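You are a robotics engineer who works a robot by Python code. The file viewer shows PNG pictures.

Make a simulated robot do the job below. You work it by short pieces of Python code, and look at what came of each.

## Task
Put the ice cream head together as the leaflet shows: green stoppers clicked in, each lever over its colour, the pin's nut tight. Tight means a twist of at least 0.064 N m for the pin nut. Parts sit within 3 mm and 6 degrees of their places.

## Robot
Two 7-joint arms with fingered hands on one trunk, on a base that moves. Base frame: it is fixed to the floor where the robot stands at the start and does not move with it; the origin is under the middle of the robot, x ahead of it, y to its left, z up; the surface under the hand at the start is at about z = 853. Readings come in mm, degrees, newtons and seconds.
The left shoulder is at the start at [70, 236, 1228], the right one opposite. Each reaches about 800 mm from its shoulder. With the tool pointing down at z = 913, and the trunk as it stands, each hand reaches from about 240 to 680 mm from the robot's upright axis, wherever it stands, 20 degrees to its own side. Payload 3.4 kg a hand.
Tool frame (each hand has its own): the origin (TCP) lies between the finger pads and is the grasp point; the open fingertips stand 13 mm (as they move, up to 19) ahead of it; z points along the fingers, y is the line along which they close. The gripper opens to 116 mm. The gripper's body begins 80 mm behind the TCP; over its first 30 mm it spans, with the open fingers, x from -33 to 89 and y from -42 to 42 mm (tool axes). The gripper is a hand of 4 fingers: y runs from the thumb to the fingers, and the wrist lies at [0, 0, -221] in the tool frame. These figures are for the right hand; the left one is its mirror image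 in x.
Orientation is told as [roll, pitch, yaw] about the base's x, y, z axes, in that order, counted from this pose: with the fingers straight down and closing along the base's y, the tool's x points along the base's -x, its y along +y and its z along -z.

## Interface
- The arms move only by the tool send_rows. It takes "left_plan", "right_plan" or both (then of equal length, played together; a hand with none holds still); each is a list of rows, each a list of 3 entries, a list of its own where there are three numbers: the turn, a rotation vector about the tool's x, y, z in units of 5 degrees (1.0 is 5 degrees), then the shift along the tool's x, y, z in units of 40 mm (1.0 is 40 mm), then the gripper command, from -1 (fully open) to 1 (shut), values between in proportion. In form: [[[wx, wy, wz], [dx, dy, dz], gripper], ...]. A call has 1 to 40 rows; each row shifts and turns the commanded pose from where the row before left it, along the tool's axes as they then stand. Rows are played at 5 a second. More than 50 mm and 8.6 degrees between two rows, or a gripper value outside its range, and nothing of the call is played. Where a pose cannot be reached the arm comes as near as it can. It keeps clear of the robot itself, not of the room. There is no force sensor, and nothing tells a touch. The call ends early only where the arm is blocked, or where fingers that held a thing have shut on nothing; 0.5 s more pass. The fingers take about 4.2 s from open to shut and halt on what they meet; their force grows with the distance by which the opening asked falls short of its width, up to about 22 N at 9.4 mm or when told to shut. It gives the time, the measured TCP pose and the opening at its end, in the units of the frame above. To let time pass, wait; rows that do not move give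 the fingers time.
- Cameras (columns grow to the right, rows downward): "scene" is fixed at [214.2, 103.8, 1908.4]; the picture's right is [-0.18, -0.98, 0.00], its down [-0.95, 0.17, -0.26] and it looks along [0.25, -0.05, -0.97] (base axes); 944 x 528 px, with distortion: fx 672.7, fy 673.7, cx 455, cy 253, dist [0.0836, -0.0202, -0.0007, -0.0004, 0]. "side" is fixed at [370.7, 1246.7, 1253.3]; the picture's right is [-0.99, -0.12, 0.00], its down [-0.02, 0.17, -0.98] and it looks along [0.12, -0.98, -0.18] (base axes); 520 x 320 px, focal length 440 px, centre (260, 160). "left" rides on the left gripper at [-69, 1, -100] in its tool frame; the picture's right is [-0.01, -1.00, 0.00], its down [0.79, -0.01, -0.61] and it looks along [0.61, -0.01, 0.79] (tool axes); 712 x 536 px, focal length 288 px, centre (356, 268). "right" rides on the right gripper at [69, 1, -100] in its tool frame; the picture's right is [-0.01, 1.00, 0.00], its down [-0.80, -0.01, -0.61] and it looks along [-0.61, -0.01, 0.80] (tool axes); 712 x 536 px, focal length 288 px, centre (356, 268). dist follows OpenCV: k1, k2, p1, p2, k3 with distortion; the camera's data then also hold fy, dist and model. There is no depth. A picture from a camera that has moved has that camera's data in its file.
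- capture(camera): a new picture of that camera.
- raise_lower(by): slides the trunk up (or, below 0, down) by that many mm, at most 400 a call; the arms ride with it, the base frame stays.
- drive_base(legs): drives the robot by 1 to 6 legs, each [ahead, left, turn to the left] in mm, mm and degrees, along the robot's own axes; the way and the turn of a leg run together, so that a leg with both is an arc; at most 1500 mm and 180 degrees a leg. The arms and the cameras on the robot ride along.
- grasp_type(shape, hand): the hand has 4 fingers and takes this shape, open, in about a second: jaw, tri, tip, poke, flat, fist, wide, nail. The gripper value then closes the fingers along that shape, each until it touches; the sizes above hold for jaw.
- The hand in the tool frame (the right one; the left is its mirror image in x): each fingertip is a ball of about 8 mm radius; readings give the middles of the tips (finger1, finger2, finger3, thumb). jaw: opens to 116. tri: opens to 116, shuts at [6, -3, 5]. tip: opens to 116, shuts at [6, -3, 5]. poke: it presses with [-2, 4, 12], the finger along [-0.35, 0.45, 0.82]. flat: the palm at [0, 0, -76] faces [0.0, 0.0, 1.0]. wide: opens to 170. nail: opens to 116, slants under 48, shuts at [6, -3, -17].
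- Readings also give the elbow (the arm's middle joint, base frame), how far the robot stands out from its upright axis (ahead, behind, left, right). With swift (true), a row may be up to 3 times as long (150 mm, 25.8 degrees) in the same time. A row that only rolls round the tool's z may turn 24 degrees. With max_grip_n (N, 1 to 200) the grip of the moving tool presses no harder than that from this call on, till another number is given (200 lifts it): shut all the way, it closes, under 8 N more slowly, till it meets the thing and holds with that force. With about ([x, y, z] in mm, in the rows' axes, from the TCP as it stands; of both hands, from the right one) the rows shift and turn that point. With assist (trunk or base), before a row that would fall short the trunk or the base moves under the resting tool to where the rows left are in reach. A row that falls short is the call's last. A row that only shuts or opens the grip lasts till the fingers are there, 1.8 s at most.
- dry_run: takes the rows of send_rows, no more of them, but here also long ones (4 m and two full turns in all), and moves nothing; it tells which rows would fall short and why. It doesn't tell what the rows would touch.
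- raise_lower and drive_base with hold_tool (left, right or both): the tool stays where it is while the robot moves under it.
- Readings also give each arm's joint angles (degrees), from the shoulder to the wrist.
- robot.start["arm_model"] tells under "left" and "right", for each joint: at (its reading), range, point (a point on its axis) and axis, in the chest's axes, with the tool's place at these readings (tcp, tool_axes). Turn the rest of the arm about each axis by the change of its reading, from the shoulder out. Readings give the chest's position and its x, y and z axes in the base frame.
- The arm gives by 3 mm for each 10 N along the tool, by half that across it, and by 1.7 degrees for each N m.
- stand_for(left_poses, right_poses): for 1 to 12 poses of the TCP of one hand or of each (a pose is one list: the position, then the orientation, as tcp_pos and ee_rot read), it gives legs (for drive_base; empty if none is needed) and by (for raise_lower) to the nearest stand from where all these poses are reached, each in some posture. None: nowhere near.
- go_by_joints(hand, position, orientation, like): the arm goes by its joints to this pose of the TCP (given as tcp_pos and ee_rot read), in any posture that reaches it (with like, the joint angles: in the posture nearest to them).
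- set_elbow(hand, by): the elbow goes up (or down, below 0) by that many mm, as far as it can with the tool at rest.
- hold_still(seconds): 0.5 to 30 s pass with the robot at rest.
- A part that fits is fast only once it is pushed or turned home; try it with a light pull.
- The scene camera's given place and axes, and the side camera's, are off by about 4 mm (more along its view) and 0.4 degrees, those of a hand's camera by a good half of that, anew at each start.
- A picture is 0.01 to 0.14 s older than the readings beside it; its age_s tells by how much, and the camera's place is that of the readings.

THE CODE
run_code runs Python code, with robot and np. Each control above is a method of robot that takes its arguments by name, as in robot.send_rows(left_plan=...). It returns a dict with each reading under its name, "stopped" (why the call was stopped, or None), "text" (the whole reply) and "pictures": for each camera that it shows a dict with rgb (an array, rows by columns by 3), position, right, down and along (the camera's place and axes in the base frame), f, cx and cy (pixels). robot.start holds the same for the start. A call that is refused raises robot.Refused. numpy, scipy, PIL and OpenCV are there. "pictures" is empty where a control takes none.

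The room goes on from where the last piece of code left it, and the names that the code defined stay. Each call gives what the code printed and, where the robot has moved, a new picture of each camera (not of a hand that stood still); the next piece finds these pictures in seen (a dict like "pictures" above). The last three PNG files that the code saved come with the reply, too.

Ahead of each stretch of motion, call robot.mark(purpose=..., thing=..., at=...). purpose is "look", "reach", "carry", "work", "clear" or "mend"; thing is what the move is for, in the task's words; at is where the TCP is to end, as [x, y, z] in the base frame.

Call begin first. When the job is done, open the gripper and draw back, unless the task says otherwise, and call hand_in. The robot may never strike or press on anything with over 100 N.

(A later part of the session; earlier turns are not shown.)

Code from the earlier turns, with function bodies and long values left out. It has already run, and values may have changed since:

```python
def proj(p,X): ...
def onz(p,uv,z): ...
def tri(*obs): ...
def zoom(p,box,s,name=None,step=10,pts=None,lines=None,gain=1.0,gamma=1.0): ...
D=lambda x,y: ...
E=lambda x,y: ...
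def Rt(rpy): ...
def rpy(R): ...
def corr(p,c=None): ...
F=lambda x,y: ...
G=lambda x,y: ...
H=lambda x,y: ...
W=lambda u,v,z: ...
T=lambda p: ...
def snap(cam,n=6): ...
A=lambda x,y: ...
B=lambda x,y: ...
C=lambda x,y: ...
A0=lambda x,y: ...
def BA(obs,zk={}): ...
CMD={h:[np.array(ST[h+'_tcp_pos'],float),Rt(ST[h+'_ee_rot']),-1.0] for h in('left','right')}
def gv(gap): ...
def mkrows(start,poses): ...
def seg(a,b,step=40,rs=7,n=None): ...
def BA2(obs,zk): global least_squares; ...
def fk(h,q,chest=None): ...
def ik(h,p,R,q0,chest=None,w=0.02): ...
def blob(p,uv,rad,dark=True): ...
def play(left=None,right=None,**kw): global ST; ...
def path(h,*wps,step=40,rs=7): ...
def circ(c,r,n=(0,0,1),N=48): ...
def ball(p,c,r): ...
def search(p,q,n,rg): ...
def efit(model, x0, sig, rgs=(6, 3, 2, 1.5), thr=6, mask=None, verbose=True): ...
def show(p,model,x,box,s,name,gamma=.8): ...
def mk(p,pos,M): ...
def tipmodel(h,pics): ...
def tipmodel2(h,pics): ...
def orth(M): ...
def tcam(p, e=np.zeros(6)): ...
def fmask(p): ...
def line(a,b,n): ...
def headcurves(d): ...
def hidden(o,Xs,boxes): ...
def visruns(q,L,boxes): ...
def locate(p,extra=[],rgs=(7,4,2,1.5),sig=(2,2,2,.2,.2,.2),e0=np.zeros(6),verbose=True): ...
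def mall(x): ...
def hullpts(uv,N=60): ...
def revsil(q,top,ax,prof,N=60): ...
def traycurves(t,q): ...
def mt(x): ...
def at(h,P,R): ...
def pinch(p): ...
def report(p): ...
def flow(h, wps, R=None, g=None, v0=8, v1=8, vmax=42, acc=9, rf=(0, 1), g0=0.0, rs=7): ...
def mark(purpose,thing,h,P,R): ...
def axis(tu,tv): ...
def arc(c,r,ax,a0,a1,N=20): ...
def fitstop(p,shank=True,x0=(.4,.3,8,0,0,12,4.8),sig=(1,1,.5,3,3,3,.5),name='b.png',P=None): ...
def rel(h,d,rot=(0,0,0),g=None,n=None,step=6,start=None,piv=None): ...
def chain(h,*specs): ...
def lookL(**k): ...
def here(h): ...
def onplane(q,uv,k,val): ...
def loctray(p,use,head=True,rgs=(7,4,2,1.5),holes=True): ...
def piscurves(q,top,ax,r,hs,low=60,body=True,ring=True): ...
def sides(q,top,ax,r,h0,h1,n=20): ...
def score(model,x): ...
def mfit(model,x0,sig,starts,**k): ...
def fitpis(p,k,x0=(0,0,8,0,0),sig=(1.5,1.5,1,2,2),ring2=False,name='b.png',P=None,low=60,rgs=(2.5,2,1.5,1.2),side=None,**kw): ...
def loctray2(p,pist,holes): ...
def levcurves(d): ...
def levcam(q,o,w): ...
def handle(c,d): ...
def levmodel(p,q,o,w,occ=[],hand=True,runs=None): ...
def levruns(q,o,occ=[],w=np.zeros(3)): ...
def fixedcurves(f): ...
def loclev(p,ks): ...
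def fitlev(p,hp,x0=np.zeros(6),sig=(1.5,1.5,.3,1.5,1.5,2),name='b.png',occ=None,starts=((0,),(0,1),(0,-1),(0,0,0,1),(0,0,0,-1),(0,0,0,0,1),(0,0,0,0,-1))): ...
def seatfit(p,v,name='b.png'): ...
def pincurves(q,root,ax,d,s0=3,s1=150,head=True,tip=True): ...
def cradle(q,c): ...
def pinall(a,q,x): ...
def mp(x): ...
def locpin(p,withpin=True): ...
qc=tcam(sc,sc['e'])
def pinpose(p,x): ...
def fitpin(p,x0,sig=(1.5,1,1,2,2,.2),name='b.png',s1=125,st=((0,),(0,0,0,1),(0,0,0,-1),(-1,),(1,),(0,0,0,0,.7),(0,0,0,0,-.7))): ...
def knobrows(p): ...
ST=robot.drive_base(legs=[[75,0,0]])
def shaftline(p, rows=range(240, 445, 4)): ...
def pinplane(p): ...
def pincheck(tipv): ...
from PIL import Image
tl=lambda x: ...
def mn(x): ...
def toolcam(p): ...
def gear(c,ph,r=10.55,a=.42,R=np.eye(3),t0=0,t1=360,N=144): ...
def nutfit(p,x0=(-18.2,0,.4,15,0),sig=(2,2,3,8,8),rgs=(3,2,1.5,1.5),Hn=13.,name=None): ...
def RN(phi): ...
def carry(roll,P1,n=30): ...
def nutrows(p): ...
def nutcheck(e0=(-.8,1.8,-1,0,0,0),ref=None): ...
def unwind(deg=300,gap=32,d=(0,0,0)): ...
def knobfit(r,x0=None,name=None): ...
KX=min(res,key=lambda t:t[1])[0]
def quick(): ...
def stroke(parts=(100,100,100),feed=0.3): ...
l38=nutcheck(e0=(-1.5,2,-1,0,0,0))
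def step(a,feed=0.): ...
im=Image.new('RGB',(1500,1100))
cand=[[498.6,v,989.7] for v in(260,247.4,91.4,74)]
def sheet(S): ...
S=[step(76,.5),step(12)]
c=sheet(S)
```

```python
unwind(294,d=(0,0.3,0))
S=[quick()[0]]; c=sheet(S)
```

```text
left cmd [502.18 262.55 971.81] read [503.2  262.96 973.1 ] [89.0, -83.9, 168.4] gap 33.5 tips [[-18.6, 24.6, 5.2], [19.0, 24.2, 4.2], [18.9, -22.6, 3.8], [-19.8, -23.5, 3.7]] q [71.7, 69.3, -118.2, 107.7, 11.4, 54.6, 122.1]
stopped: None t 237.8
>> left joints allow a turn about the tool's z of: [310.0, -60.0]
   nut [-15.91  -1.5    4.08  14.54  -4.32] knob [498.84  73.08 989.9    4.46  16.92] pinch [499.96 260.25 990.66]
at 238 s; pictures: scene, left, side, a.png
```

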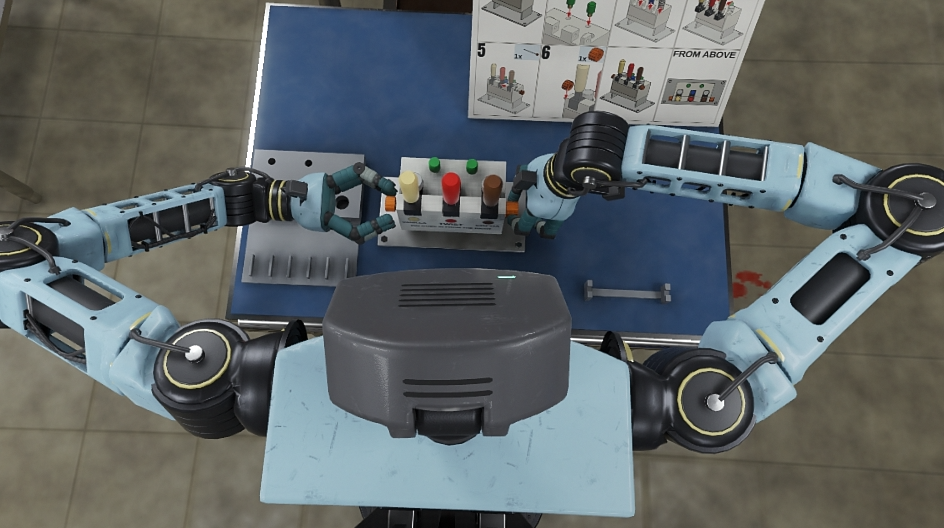

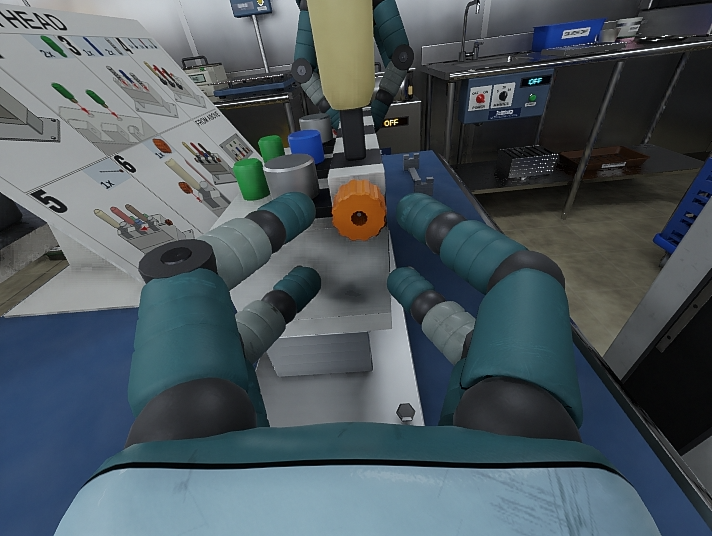

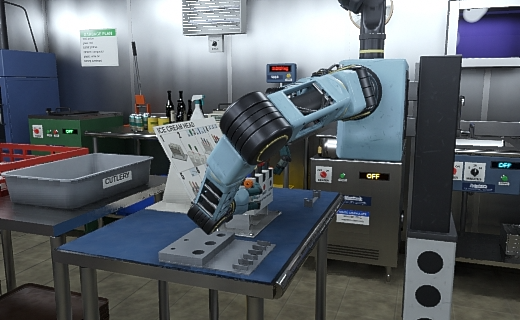

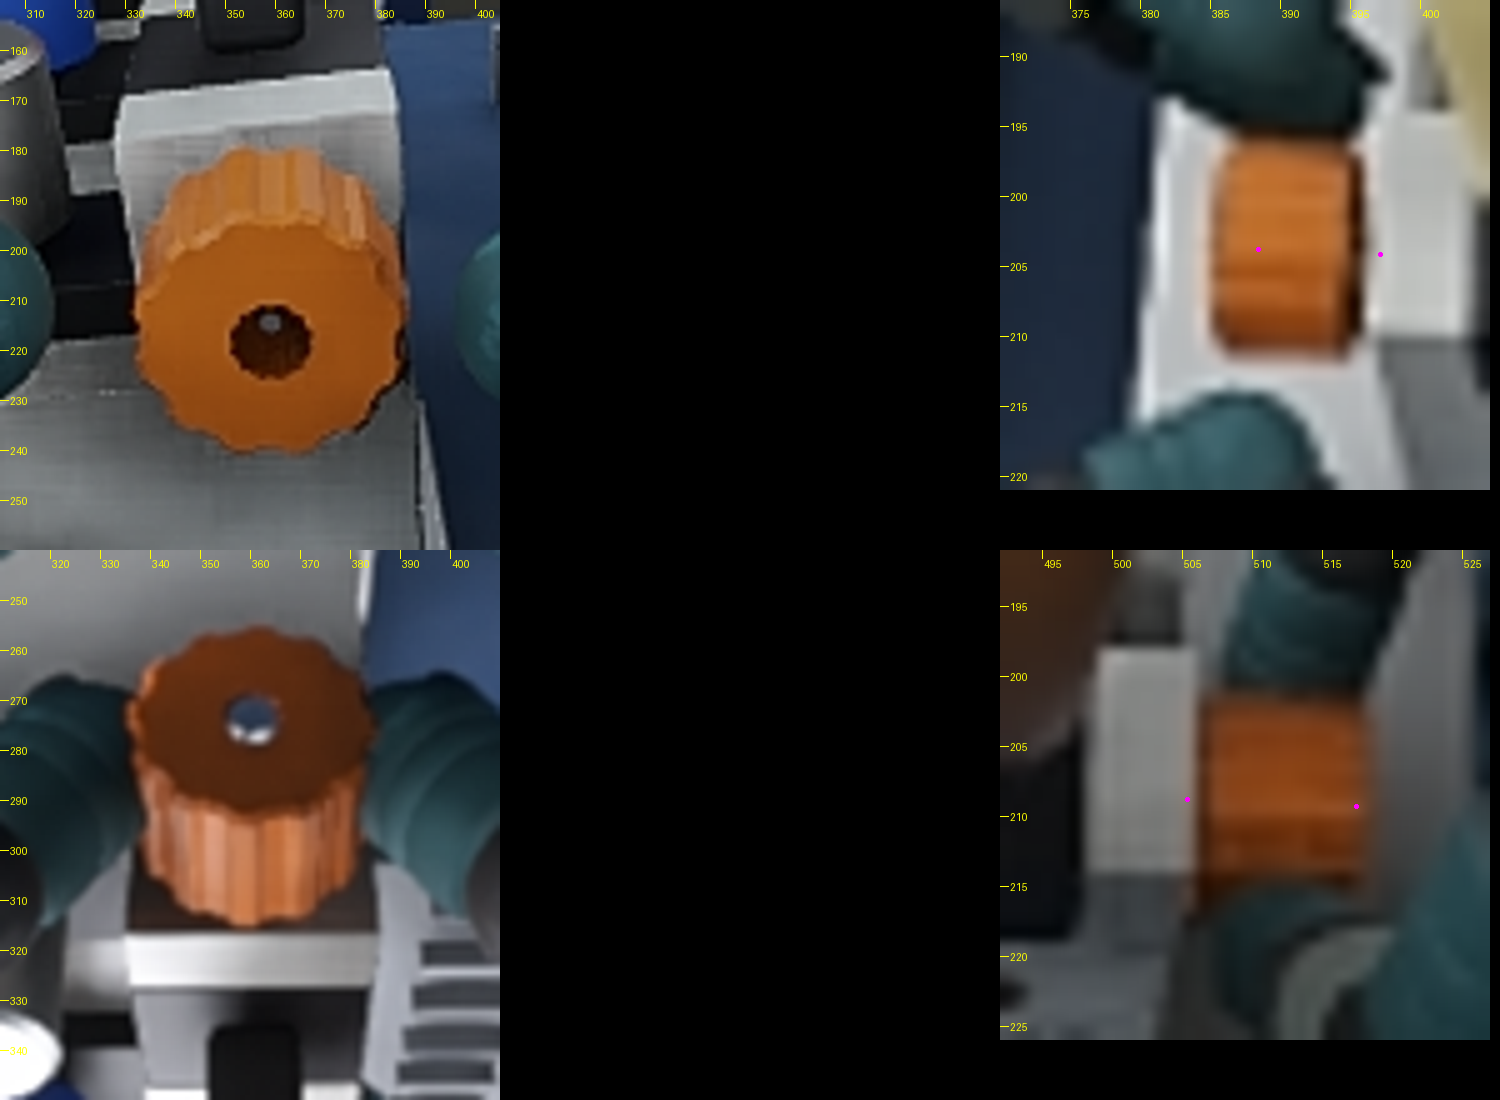

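```python
def step2(a,feed=0.):
    pl=chain('left',dict(d=[0,-feed,0],rot=(0,-a,0),n=int(np.ceil(a/8.4))))
    robot.mark(purpose='work',thing='pin nut',at=[float(x) for x in pl[-1][0]])
    play(left=pl); return quick()
wrap=lambda d:(d+20)%30-20
def stroke(parts,feed=.0035):
    S=[]; tot=0
    for a in parts:
        p,x,k=step2(a-12,feed*a); p2,x2,k2=step2(12); S+=[p,p2]; tot+=a
        print('== turned',tot,'lag in 12 deg',wrap(x2[3]-x[3]),'knob',k2[3]-k[3])
        if ST['stopped'] or wrap(x2[3]-x[3])<-5 or abs(k2[3]-k[3])>3: break
    return S
pl=chain('left',dict(d=[-.9,-1.2,-.4],n=1),dict(d=[0,0,0],n=1,g=gv(14)))
robot.mark(purpose='work',thing='pin nut',at=[float(x) for x in pl[-1][0]])
play(left=pl); quick()
S=stroke((147,147)); c=sheet(S)
```

```text
left cmd [501.28 261.35 971.41] read [503.79 261.25 971.7 ] [88.7, -83.7, 168.6] gap 18.0 tips [[-18.4, 16.6, 3.4], [19.0, 4.8, 0.2], [18.9, -6.0, -0.6], [-19.5, -16.6, 3.9]] q [71.5, 69.2, -118.2, 107.9, 11.4, 54.3, 121.8]
stopped: None t 239.3
>> left joints allow a turn about the tool's z of: [310.0, -60.0]
   nut [-16.55  -0.5    2.    16.74  -4.4 ] knob [498.77  73.43 989.67   4.35  17.07] pinch [499.1  258.41 989.81]
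left cmd [ 510.95  260.84 1004.08] read [ 511.29  262.53 1002.9 ] [89.7, 51.1, 166.8] gap 18.4 tips [[-18.4, 16.6, 3.4], [18.8, 9.8, 1.9], [18.8, -10.4, 1.9], [-19.3, -16.6, 4.0]] q [56.0, 73.8, -94.3, 111.5, 0.8, 52.6, 0.1]
stopped: None t 243.3
>> left joints allow a turn about the tool's z of: [180.0, -190.0]
   nut [-16.37  -0.33   1.28   8.04  -3.64] knob [498.92  73.1  989.99   4.72  16.96] pinch [497.68 259.61 988.56]
left cmd [ 507.72  260.84 1006.18] read [ 506.52  261.86 1005.6 ] [90.2, 63.2, 167.5] gap 18.1 tips [[-18.4, 16.6, 3.4], [18.8, 9.8, 1.9], [18.8, -10.4, 1.9], [-19.3, -16.6, 4.0]] q [53.6, 74.4, -92.1, 112.4, 0.4, 52.5, -11.9]
stopped: None t 244.2
>> left joints allow a turn about the tool's z of: [170.0, -200.0]
   nut [-18.43   0.11  -2.84  13.21  -7.07] knob [498.79  73.36 989.81   4.49  17.07] pinch [497.11 259.18 988.71]
== turned 147 lag in 12 deg 5.165603369874162 knob -0.23712230691745617
left cmd [481.81 260.32 984.05] read [483.29 261.24 984.8 ] [-90.0, -18.1, -12.7] gap 16.6 tips [[-18.6, 14.8, 4.5], [18.7, 6.9, 0.9], [18.8, -8.4, 1.4], [-19.3, -16.6, 4.0]] q [36.6, 74.8, -78.9, 113.4, -4.2, 52.1, -148.4]
stopped: None t 248.1
>> left joints allow a turn about the tool's z of: [30.0, -340.0]
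   nut [-16.98  -0.96   0.96   1.22   0.05] knob [498.76  73.25 989.81   4.28  17.04] pinch [499.78 257.44 988.52]
left cmd [483.38 260.32 980.53] read [483.87 260.96 980.4 ] [-89.9, -30.3, -12.7] gap 16.6 tips [[-18.8, 14.6, 5.3], [18.7, 6.9, 0.9], [19.1, -7.5, 2.3], [-19.3, -16.6, 4.0]] q [34.4, 74.1, -76.7, 112.5, -5.0, 52.5, -160.1]
stopped: None t 249.0
>> left joints allow a turn about the tool's z of: [10.0, -350.0]
   nut [-17.29  -0.82   1.06   2.06  -0.15] knob [498.68  73.51 989.67   4.31  17.1 ] pinch [499.02 258.84 989.03]
== turned 294 lag in 12 deg 0.8445214255191367 knob 0.029022000316715868
at 249 s; pictures: scene, left, side, a.png
```

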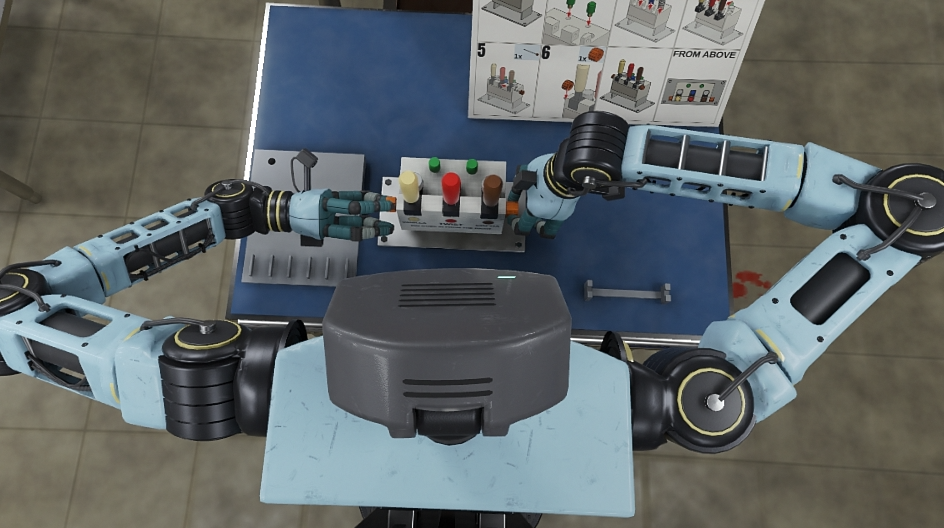

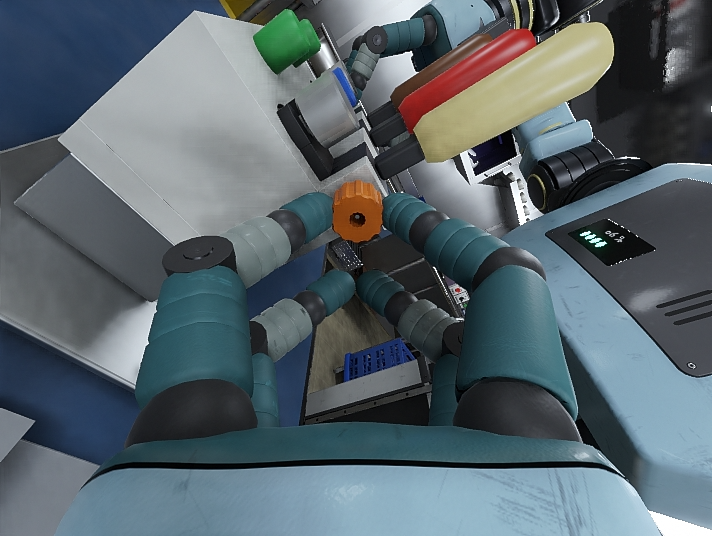

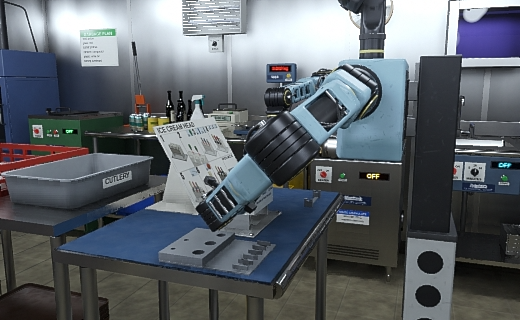

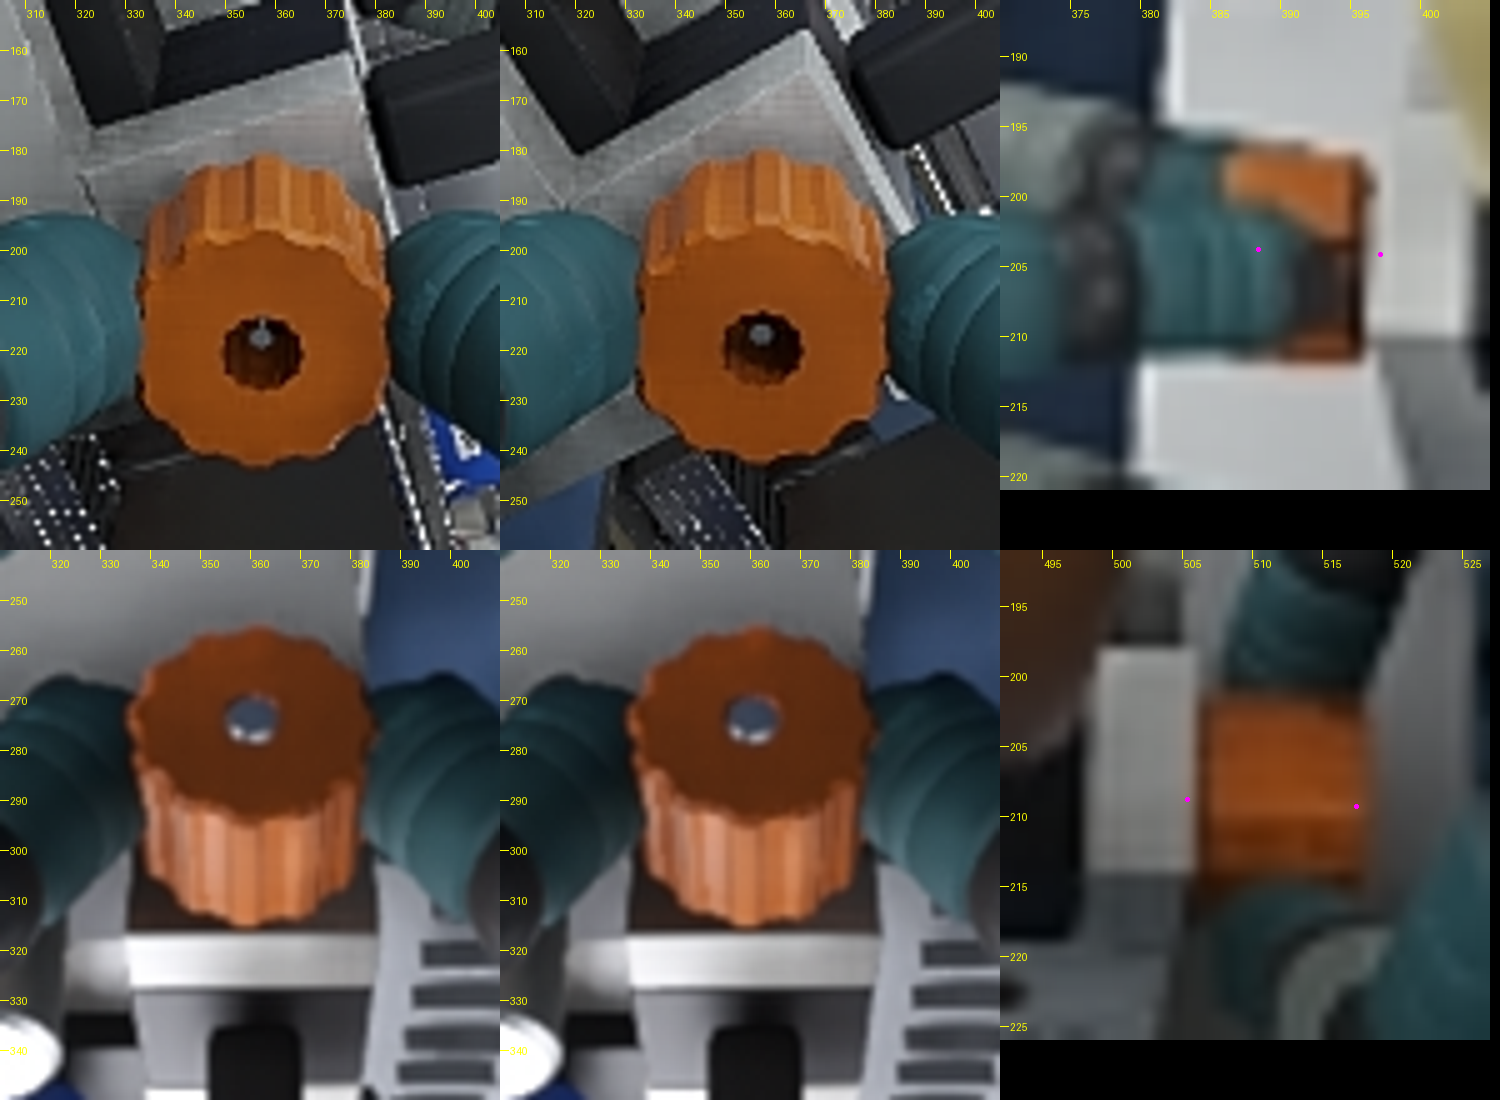

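```python
unwind(313,d=(0,0.0,0))
p,x,k=quick(); c=sheet([p]); import shutil; shutil.copy('a.png','b.png')
d=np.clip(np.array([498.6,258.3,989.9])-pinch(p),-1.2,1.2)*.7; print('corr',d)
pl=chain('left',dict(d=d,n=1),dict(d=[0,0,0],n=1,g=gv(14)))
robot.mark(purpose='work',thing='pin nut',at=[float(x) for x in pl[-1][0]])
play(left=pl); quick()
S=stroke((100,100,112),feed=.0025); c=sheet(S)
```

```text
left cmd [495.2  260.32 971.78] read [496.4  261.74 972.1 ] [-89.8, -77.2, -12.7] gap 32.8 tips [[-19.1, 24.0, 4.4], [18.6, 23.5, 5.1], [19.3, -23.5, 3.7], [-19.2, -23.8, 3.8]] q [75.4, 69.0, -123.5, 108.9, 13.8, 54.3, 138.3]
stopped: None t 257.8
>> left joints allow a turn about the tool's z of: [330.0, -40.0]
   nut [-17.6   -0.76   2.08  14.2   -4.08] knob [498.82  73.29 989.77   5.08  17.1 ] pinch [499.21 258.87 989.03]
corr [-0.43 -0.4   0.61]
left cmd [494.77 259.92 972.39] read [497.06 261.99 971.8 ] [-90.1, -77.3, -12.5] gap 16.2 tips [[-18.2, 16.0, 3.9], [19.4, 6.7, 1.1], [18.6, -6.0, 0.9], [-18.6, -15.9, 3.9]] q [75.3, 69.0, -123.5, 109.2, 13.8, 54.2, 138.1]
stopped: None t 259.3
>> left joints allow a turn about the tool's z of: [330.0, -40.0]
   nut [-17.79  -0.62   0.25  12.95   0.47] knob [498.75  73.44 989.75   5.15  17.1 ] pinch [498.78 257.7  989.89]
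left cmd [516.73 259.67 985.59] read [518.59 263.35 985.  ] [89.9, -14.8, 167.5] gap 15.4 tips [[-19.4, 15.6, 5.3], [18.7, 10.8, 2.8], [18.7, -12.4, 3.0], [-19.0, -17.0, 4.5]] q [64.0, 70.1, -105.9, 107.3, 6.3, 53.9, 59.9]
stopped: None t 262.1
>> left joints allow a turn about the tool's z of: [280.0, -130.0]
   nut [-16.9   -0.39   1.81  10.83  -4.41] knob [498.57  73.14 989.99   4.12  17.06] pinch [498.14 258.88 989.84]
left cmd [517.33 259.67 989.39] read [517.75 259.37 990.7 ] [90.0, -2.8, 167.5] gap 15.2 tips [[-19.4, 15.6, 5.3], [18.8, 9.8, 2.7], [18.7, -12.4, 3.0], [-19.0, -17.0, 4.5]] q [62.1, 70.7, -103.3, 107.8, 5.3, 53.8, 49.2]
stopped: None t 263.1
>> left joints allow a turn about the tool's z of: [270.0, -140.0]
   nut [-16.74  -0.09   2.38   9.53  -4.6 ] knob [498.69  73.46 989.74   4.13  17.12] pinch [497.94 257.96 989.21]
== turned 100 lag in 12 deg -1.3038836562489458 knob 0.01541203980948147
left cmd [ 500.53  259.42 1008.73] read [ 503.47  260.87 1008.  ] [88.1, 84.9, 165.6] gap 15.3 tips [[-19.4, 15.6, 5.3], [18.8, 9.8, 2.7], [18.5, -12.4, 4.1], [-19.0, -17.0, 4.5]] q [51.2, 75.6, -89.7, 114.2, -0.5, 51.6, -33.3]
stopped: None t 265.8
>> left joints allow a turn about the tool's z of: [150.0, -220.0]
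   nut [-16.92  -0.37   2.46  10.6   -4.26] knob [498.87  73.54 989.64   4.67  17.18] pinch [498.83 258.5  989.06]
left cmd [ 496.67  259.42 1008.66] read [ 497.6   260.98 1009.9 ] [-89.4, 82.8, -11.8] gap 15.3 tips [[-19.4, 15.6, 5.3], [18.8, 9.8, 2.7], [18.5, -12.4, 4.1], [-19.0, -17.0, 4.5]] q [49.0, 76.1, -87.7, 114.9, -1.1, 51.5, -45.4]
stopped: None t 266.6
>> left joints allow a turn about the tool's z of: [130.0, -230.0]
   nut [-17.16  -0.37   1.57  10.01  -4.11] knob [498.84  73.34 989.76   4.66  17.08] pinch [497.87 258.47 988.5 ]
== turned 200 lag in 12 deg -0.5870318946367235 knob -0.01250237757396544
left cmd [481.29 259.14 984.97] read [481.87 260.72 985.2 ] [-90.0, -17.1, -12.9] gap 15.1 tips [[-19.4, 15.6, 5.3], [19.6, 11.6, 3.9], [18.5, -12.4, 4.1], [-19.0, -17.0, 4.5]] q [34.9, 75.1, -76.9, 113.8, -5.0, 52.2, -146.6]
stopped: None t 269.5
>> left joints allow a turn about the tool's z of: [30.0, -340.0]
   nut [-18.12  -0.43   3.73  28.78  -2.  ] knob [498.81  73.25 989.75   3.37  17.19] pinch [498.2  258.01 988.51]
left cmd [482.79 259.14 981.42] read [484.26 261.05 981.2 ] [-89.9, -29.0, -12.6] gap 15.6 tips [[-19.4, 15.6, 5.3], [19.6, 11.6, 3.9], [19.3, -13.7, 4.3], [-19.0, -17.0, 4.5]] q [35.9, 74.4, -78.5, 112.8, -4.3, 52.3, -159.5]
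stopped: None t 270.5
>> left joints allow a turn about the tool's z of: [20.0, -350.0]
   nut [-18.01  -0.34   2.82   8.45  -3.56] knob [498.82  73.18 989.88   3.63  17.03] pinch [498.56 258.93 988.96]
== turned 312 lag in 12 deg 9.673602732270865 knob 0.2526873578682163
at 270 s; pictures: scene, side, b.png, a.png
```

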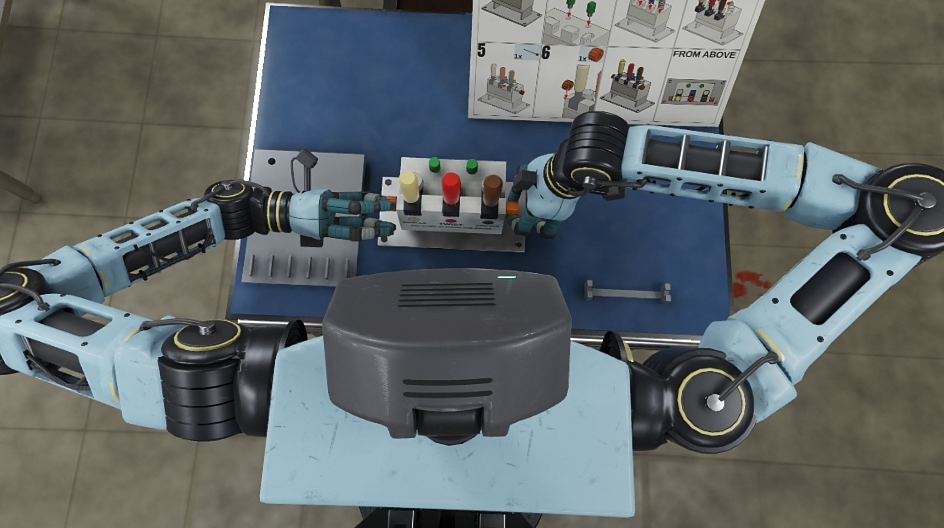

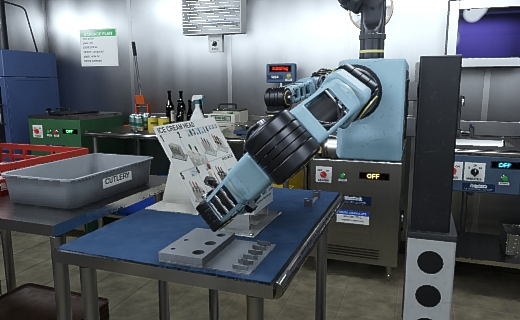

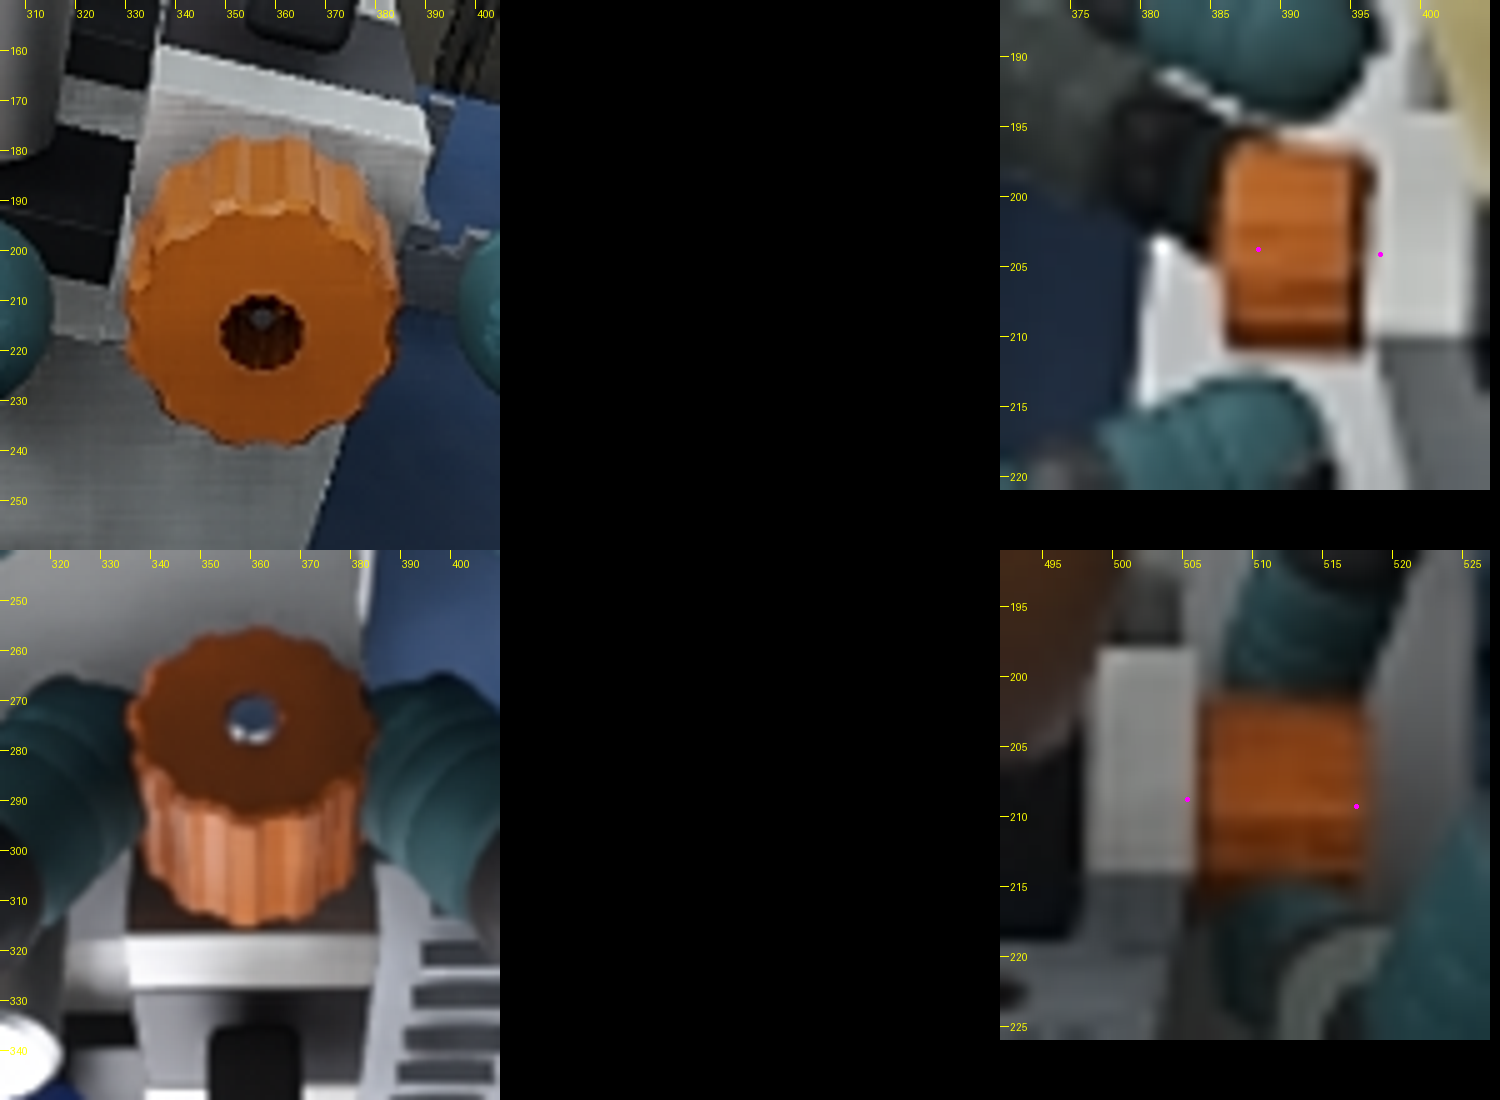

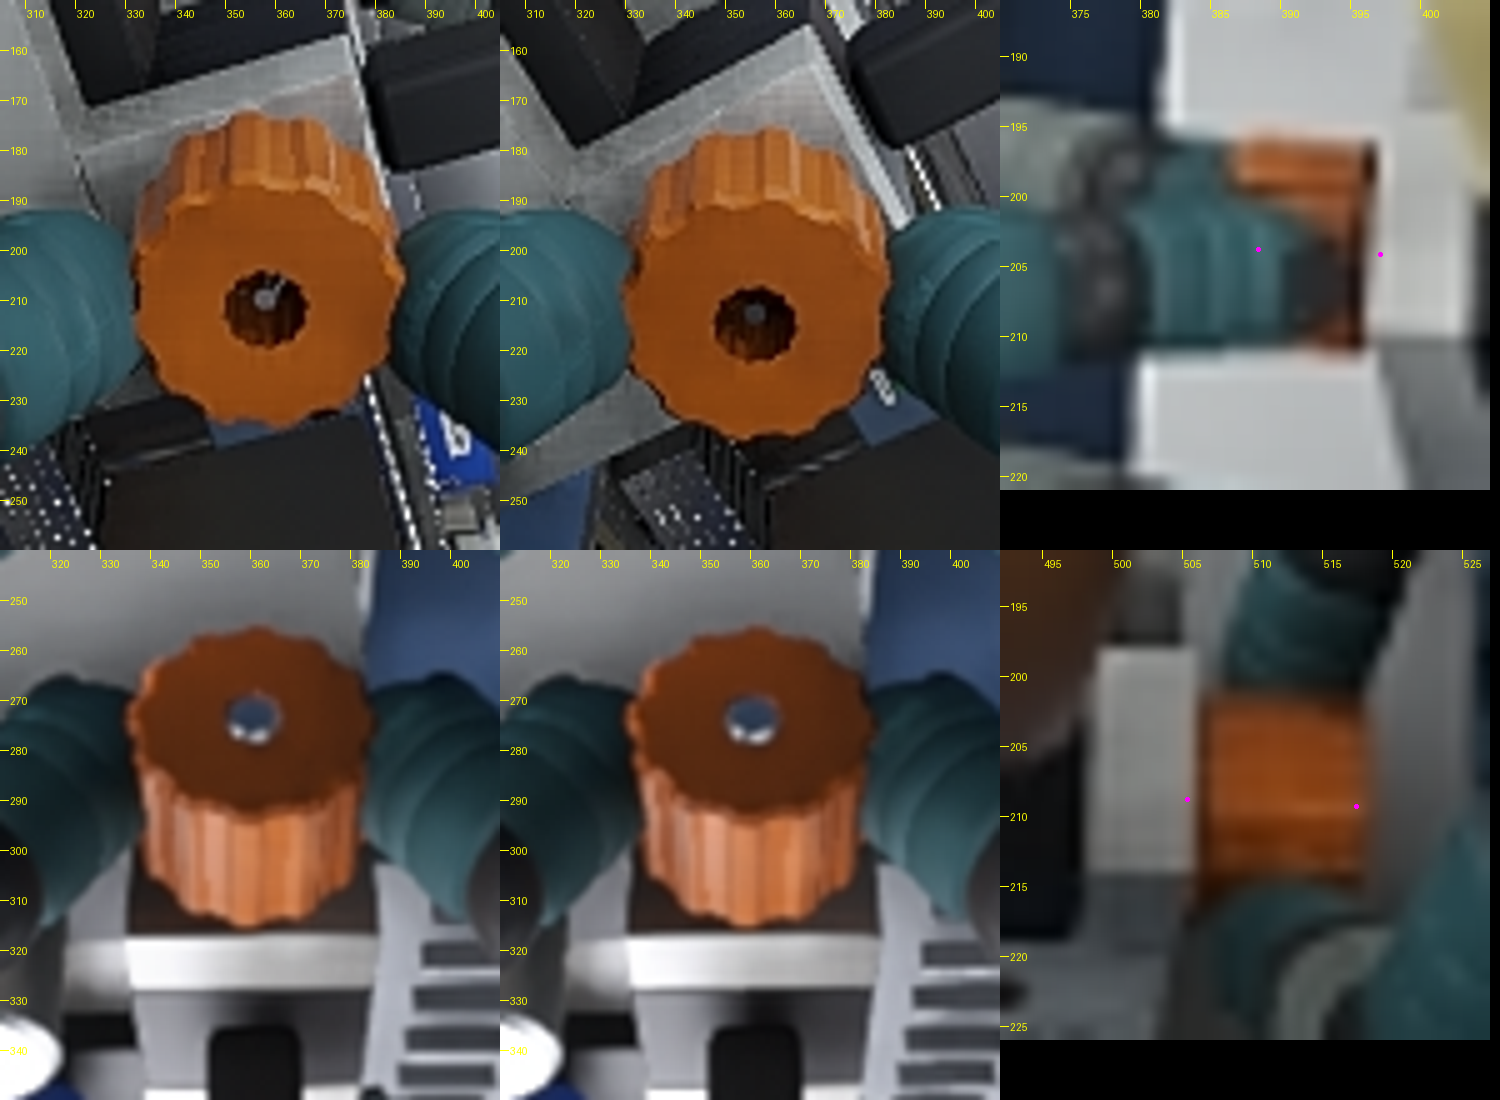

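```python
import io,contextlib
def nutfit2(p,name=None):
    a=p['rgb'].astype(float); h=a[198:234,340:372,0]; m=(h<np.median(h[[0,1,-1,-2]])*.7)|(a[198:234,340:372,2]>h*.7); yy,xx=np.mgrid[198:234,340:372]+.5
    c0=onplane(toolcam(p),((m*xx).sum()/m.sum(),(m*yy).sum()/m.sum()),2,1.0); best=None
    with contextlib.redirect_stdout(io.StringIO()):
        for ph in range(0,30,5):
            x=nutfit(p,x0=[*c0,ph,-2],sig=(1,1,2,6,3)); mm=np.abs(efit.last[1]).mean()
            if best is None or mm<best[0]: best=(mm,x)
        if name: nutfit(p,x0=best[1],name=name)
    q=tcam(p,p['e']); xa=q['Rw'][:,0]; phi=np.degrees(np.arctan2(xa[0],-xa[2]))%360
    return best[1],best[0],phi,(phi+best[1][3])%30
for i,p in enumerate(S): print(nutfit2(p,name={4:'a.png',5:'b.png'}.get(i)))
```

```text
(array([-16.98,  -0.39,   1.67,  11.26,  -4.35]), np.float64(0.4143855220358243), np.float64(75.21932515647788), np.float64(26.483020973154453))
(array([-16.81,  -0.08,   2.23,   9.55,  -4.52]), np.float64(0.4580351179590342), np.float64(87.03835523684266), np.float64(6.589163649849837))
(array([-16.98,  -0.36,   2.33,  10.74,  -4.21]), np.float64(0.368608859347946), np.float64(174.7233050553185), np.float64(5.463741929392171))
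(array([-17.2 ,  -0.37,   1.49,   9.92,  -4.05]), np.float64(0.4180431150232196), np.float64(187.030638460241), np.float64(16.95561993548054))
(array([-19.13,  -1.05,   3.19,  20.38,  -3.56]), np.float64(0.36929547294575343), np.float64(287.12460053827965), np.float64(7.5075034075238705))
(array([-18.05,  -0.34,   2.72,   8.48,  -3.54]), np.float64(0.38068653883484793), np.float64(299.20808751544354), np.float64(7.689838777785724))
at 270 s; pictures: a.png, b.png
```

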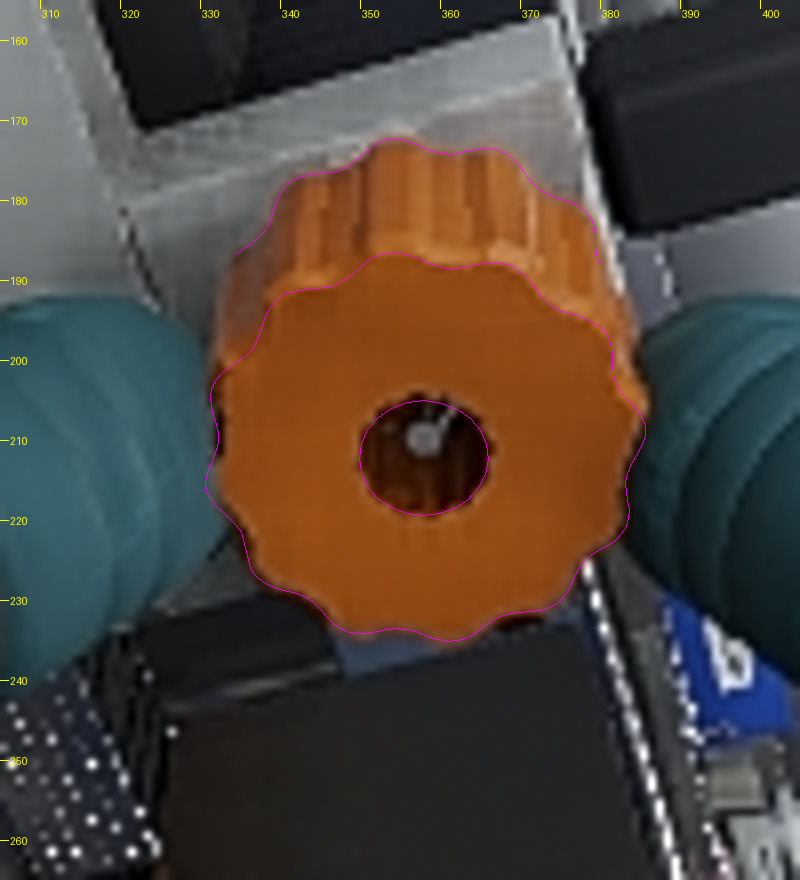

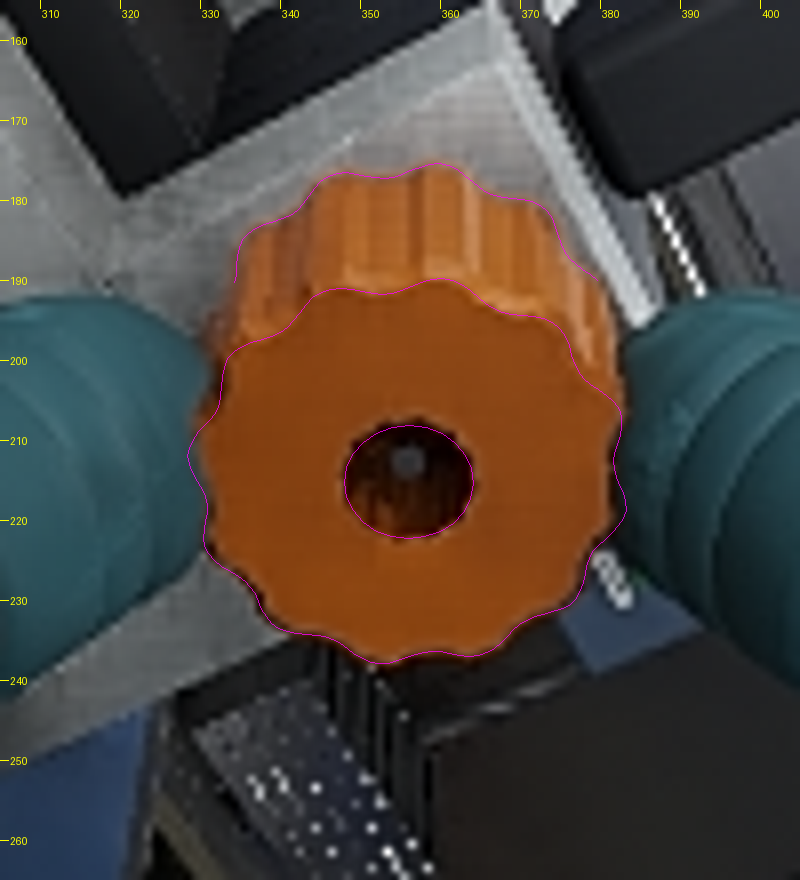

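```python
pl=chain('left',dict(d=[0,0,0],n=1,g=1.0),dict(d=[0,0,0],n=1),dict(d=[0,0,0],rot=(0,-11,0),n=3))
t=robot.dry_run(left_plan=mkrows(CMD['left'],pl))['text']; print(t)
if t.startswith('every row'):
    robot.mark(purpose='work',thing='pin nut',at=[float(x) for x in pl[-1][0]])
    play(left=pl,max_grip_n=200); p,x,k=quick(); S.append(p); print(nutfit2(p)); c=sheet(S)
```

```text
every row is in reach
left fingertips at the last pose, as now bent (base frame): [[554.0, 138.0, 978.0], [524.0, 146.0, 957.0], [508.0, 149.0, 976.0], [534.0, 143.0, 1004.0]]
left cmd [484.79 259.14 978.5 ] read [485.59 261.04 978.6 ] [-90.2, -39.7, -12.6] gap 15.4 tips [[-18.7, 15.0, 4.1], [18.9, 4.3, 1.2], [18.4, -5.2, 0.5], [-18.7, -15.2, 4.2]] q [34.0, 73.4, -76.5, 111.7, -5.1, 52.8, -169.8]
stopped: None t 272.1
>> left joints allow a turn about the tool's z of: [0.0, -360.0]
   nut [-17.87  -0.04   2.05  35.1   -3.85] knob [498.71  73.32 989.83   1.11  17.15] pinch [498.13 258.34 988.97]
(array([-17.92,  -0.04,   1.96,   5.11,  -3.8 ]), np.float64(0.3015860538762898), np.float64(309.61037420997746), np.float64(14.721853789534407))
at 272 s; pictures: scene, left, side, a.png
```

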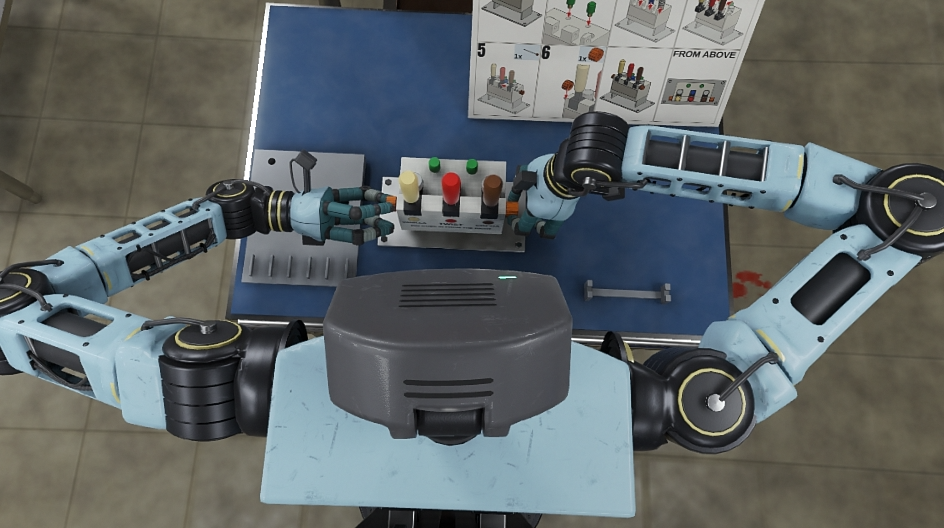

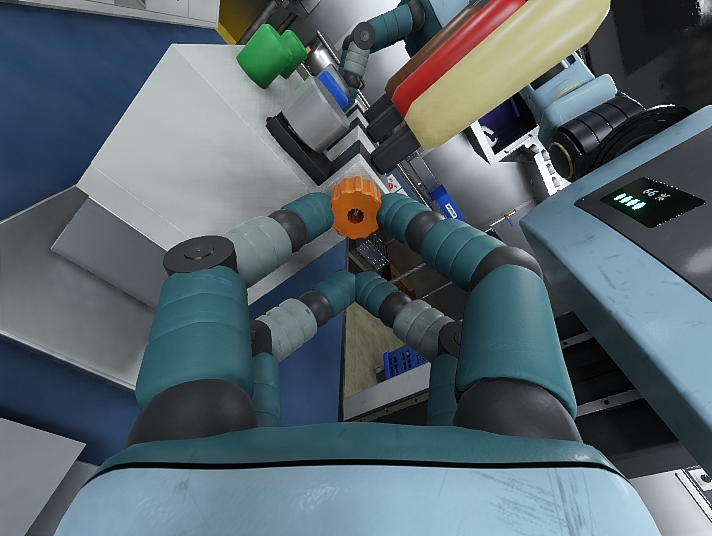

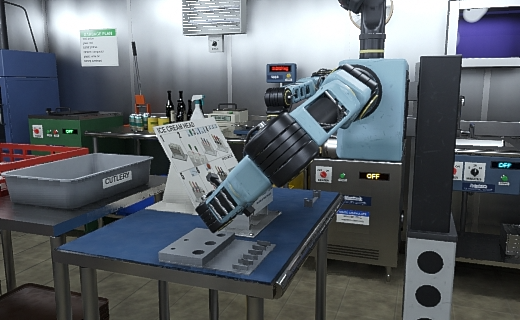

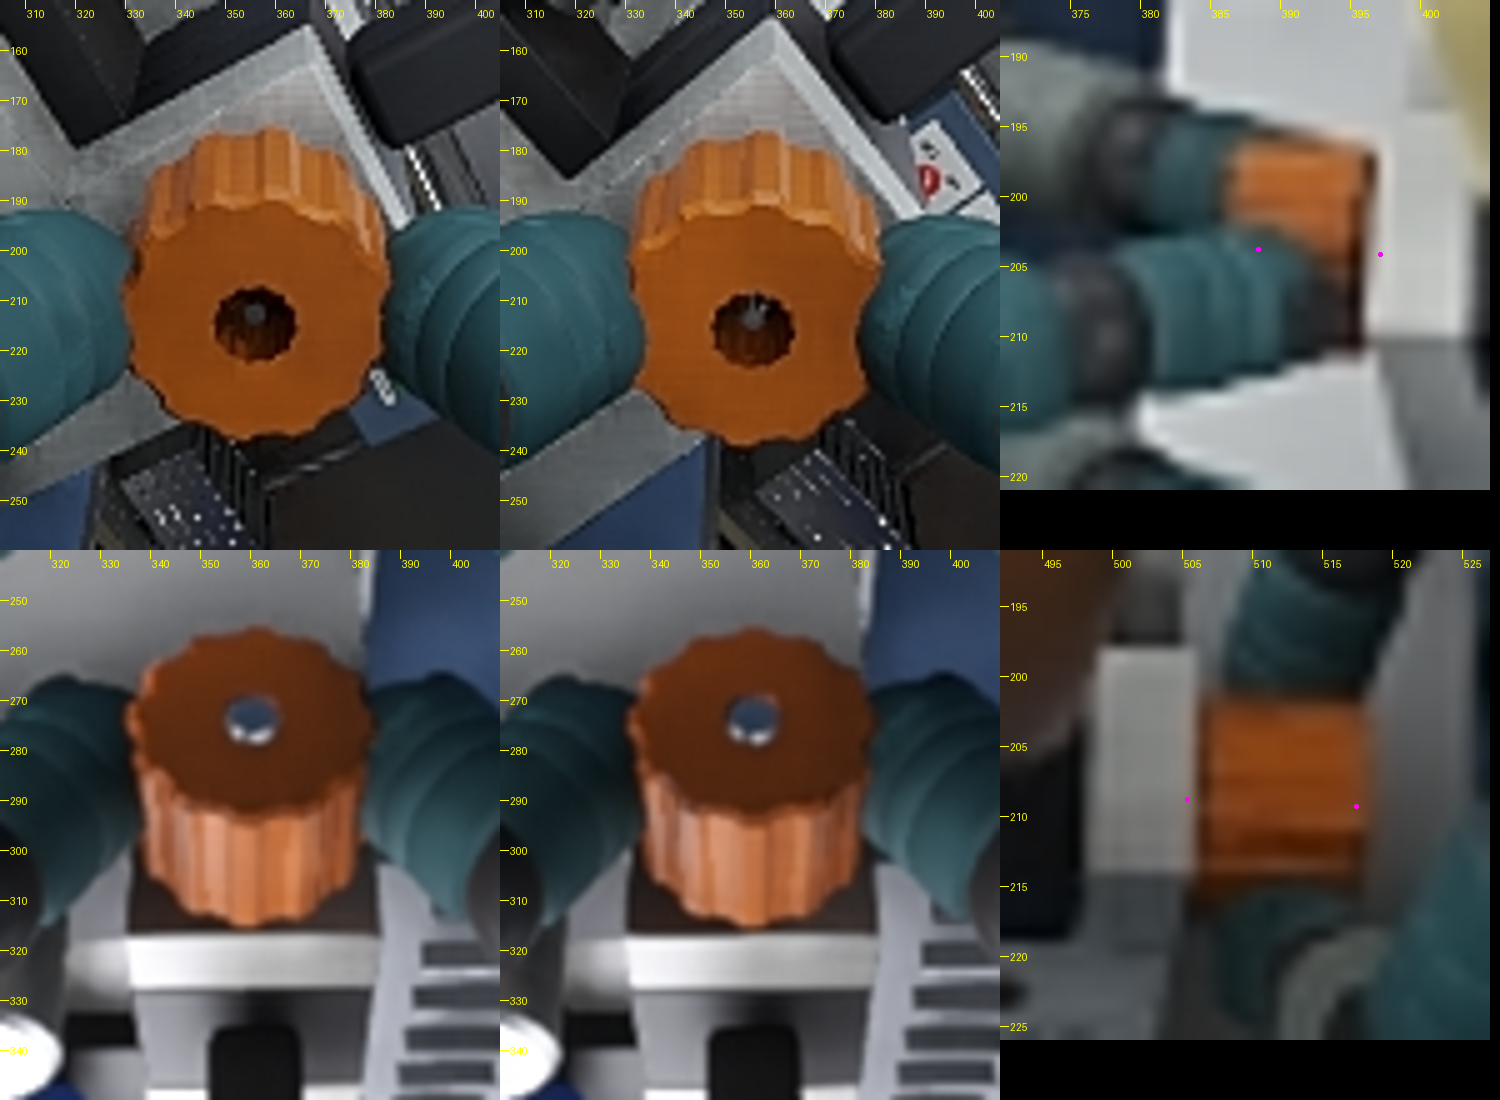

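```python
unwind(70,gap=30,d=(0,-.3,.3))
p,x,k=quick(); print(nutfit2(p))
pl=chain('left',dict(d=[0,0,0],n=1,g=1.0),dict(d=[0,0,0],n=1)); pr=chain('right',dict(d=[0,0,0],n=2,g=gv(9)))
robot.mark(purpose='work',thing='pin nut',at=[float(x) for x in pl[-1][0]])
play(left=pl,right=pr,max_grip_n=200); p,x,k=quick(); a0=nutfit2(p); print(a0); S=[p]; k0=k[3]
for i in range(4):
    if ST['stopped']: break
    p,x,k=step2(12); a1=nutfit2(p); S.append(p); KX=np.r_[KX[:3],k[3],KX[4]]
    dn=(a1[3]-a0[3]+9)%30-9; dk=k0-k[3]; print('== hand',a1[2],'nut turned',dn,'knob turned',dk); a0=a1; k0=k[3]
    if i>0 and dn-dk<2.5: break
c=sheet(S)
```

```text
left cmd [482.95 258.84 999.88] read [483.3  261.65 999.4 ] [-90.2, 30.0, -12.8] gap 28.8 tips [[-18.9, 23.2, 3.3], [19.2, 23.2, 4.8], [19.4, -22.8, 4.1], [-17.9, -23.5, 5.4]] q [40.9, 76.6, -81.9, 115.6, -2.7, 51.7, -99.7]
stopped: None t 275.3
>> left joints allow a turn about the tool's z of: [80.0, -290.0]
   nut [-17.79  -0.78   2.61  10.94  -4.11] knob [498.85  73.44 989.7    4.68  17.1 ] pinch [498.26 258.96 988.67]
(array([-17.87,  -0.79,   2.46,  10.81,  -4.  ]), np.float64(0.3579133684904232), np.float64(240.03232267355594), np.float64(10.84244281241476))
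left cmd [482.95 258.84 999.88] read [ 484.07  261.42 1000.1 ] [-90.2, 29.8, -12.9] gap 11.4 tips [[-18.9, 15.0, 4.5], [19.7, 3.6, 4.2], [18.5, -6.3, 4.4], [-18.6, -16.2, 3.9]] q [40.9, 76.6, -81.8, 115.7, -2.8, 51.6, -99.7]
right cmd [500.5   60.55 990.94] read [500.13  60.53 990.4 ] [0.1, -14.9, 77.3] gap 13.6 tips [[19.2, 5.1, 1.3], [-19.0, 15.2, 3.8], [-18.7, -16.1, 5.4], [19.2, -9.0, 1.9]] q [97.7, 54.1, -102.8, 133.2, -88.2, 67.5, 78.5]
stopped: None t 278.3
>> left joints allow a turn about the tool's z of: [80.0, -290.0]
>> right joints allow a turn about the tool's z of: [90.0, -250.0]
   nut [-17.64  -0.3    2.45   4.55  -4.23] knob [499.59  73.27 989.77  11.08  17.08] pinch [498.53 258.29 989.1 ]
(array([-17.71,  -0.3 ,   2.31,   4.42,  -4.16]), np.float64(0.3908632452777891), np.float64(240.09411978248247), np.float64(4.513686194757867))
left cmd [481.38 258.84 996.36] read [482.04 260.86 995.8 ] [-90.2, 17.8, -13.0] gap 11.3 tips [[-18.9, 15.0, 4.5], [19.7, 3.6, 4.2], [18.5, -6.3, 4.4], [-18.6, -16.2, 3.9]] q [38.8, 76.4, -80.0, 115.5, -3.5, 51.8, -111.7]
stopped: None t 279.3
>> left joints allow a turn about the tool's z of: [60.0, -300.0]
   nut [-17.95  -0.46   2.1    0.71  -4.64] knob [498.57  73.36 989.75   3.43  17.26] pinch [498.14 258.5  989.28]
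== hand 252.08708351887026 nut turned 8.482739456468437 knob turned 7.655083510462458
left cmd [480.58 258.84 992.59] read [481.13 261.27 992.4 ] [-90.1, 6.2, -12.7] gap 11.3 tips [[-18.9, 15.0, 4.5], [19.7, 3.6, 4.2], [18.5, -6.3, 4.4], [-19.9, -15.8, 4.0]] q [40.5, 76.2, -82.5, 115.2, -2.8, 51.6, -124.5]
stopped: None t 280.3
>> left joints allow a turn about the tool's z of: [50.0, -310.0]
   nut [-18.15  -0.58   1.95  27.04  -3.59] knob [497.45  73.5  989.25  -4.43  17.28] pinch [497.58 256.97 989.58]
== hand 263.7902226395322 nut turned 7.916570556787832 knob turned 7.851605660440272
at 280 s; pictures: scene, left, side, a.png
```

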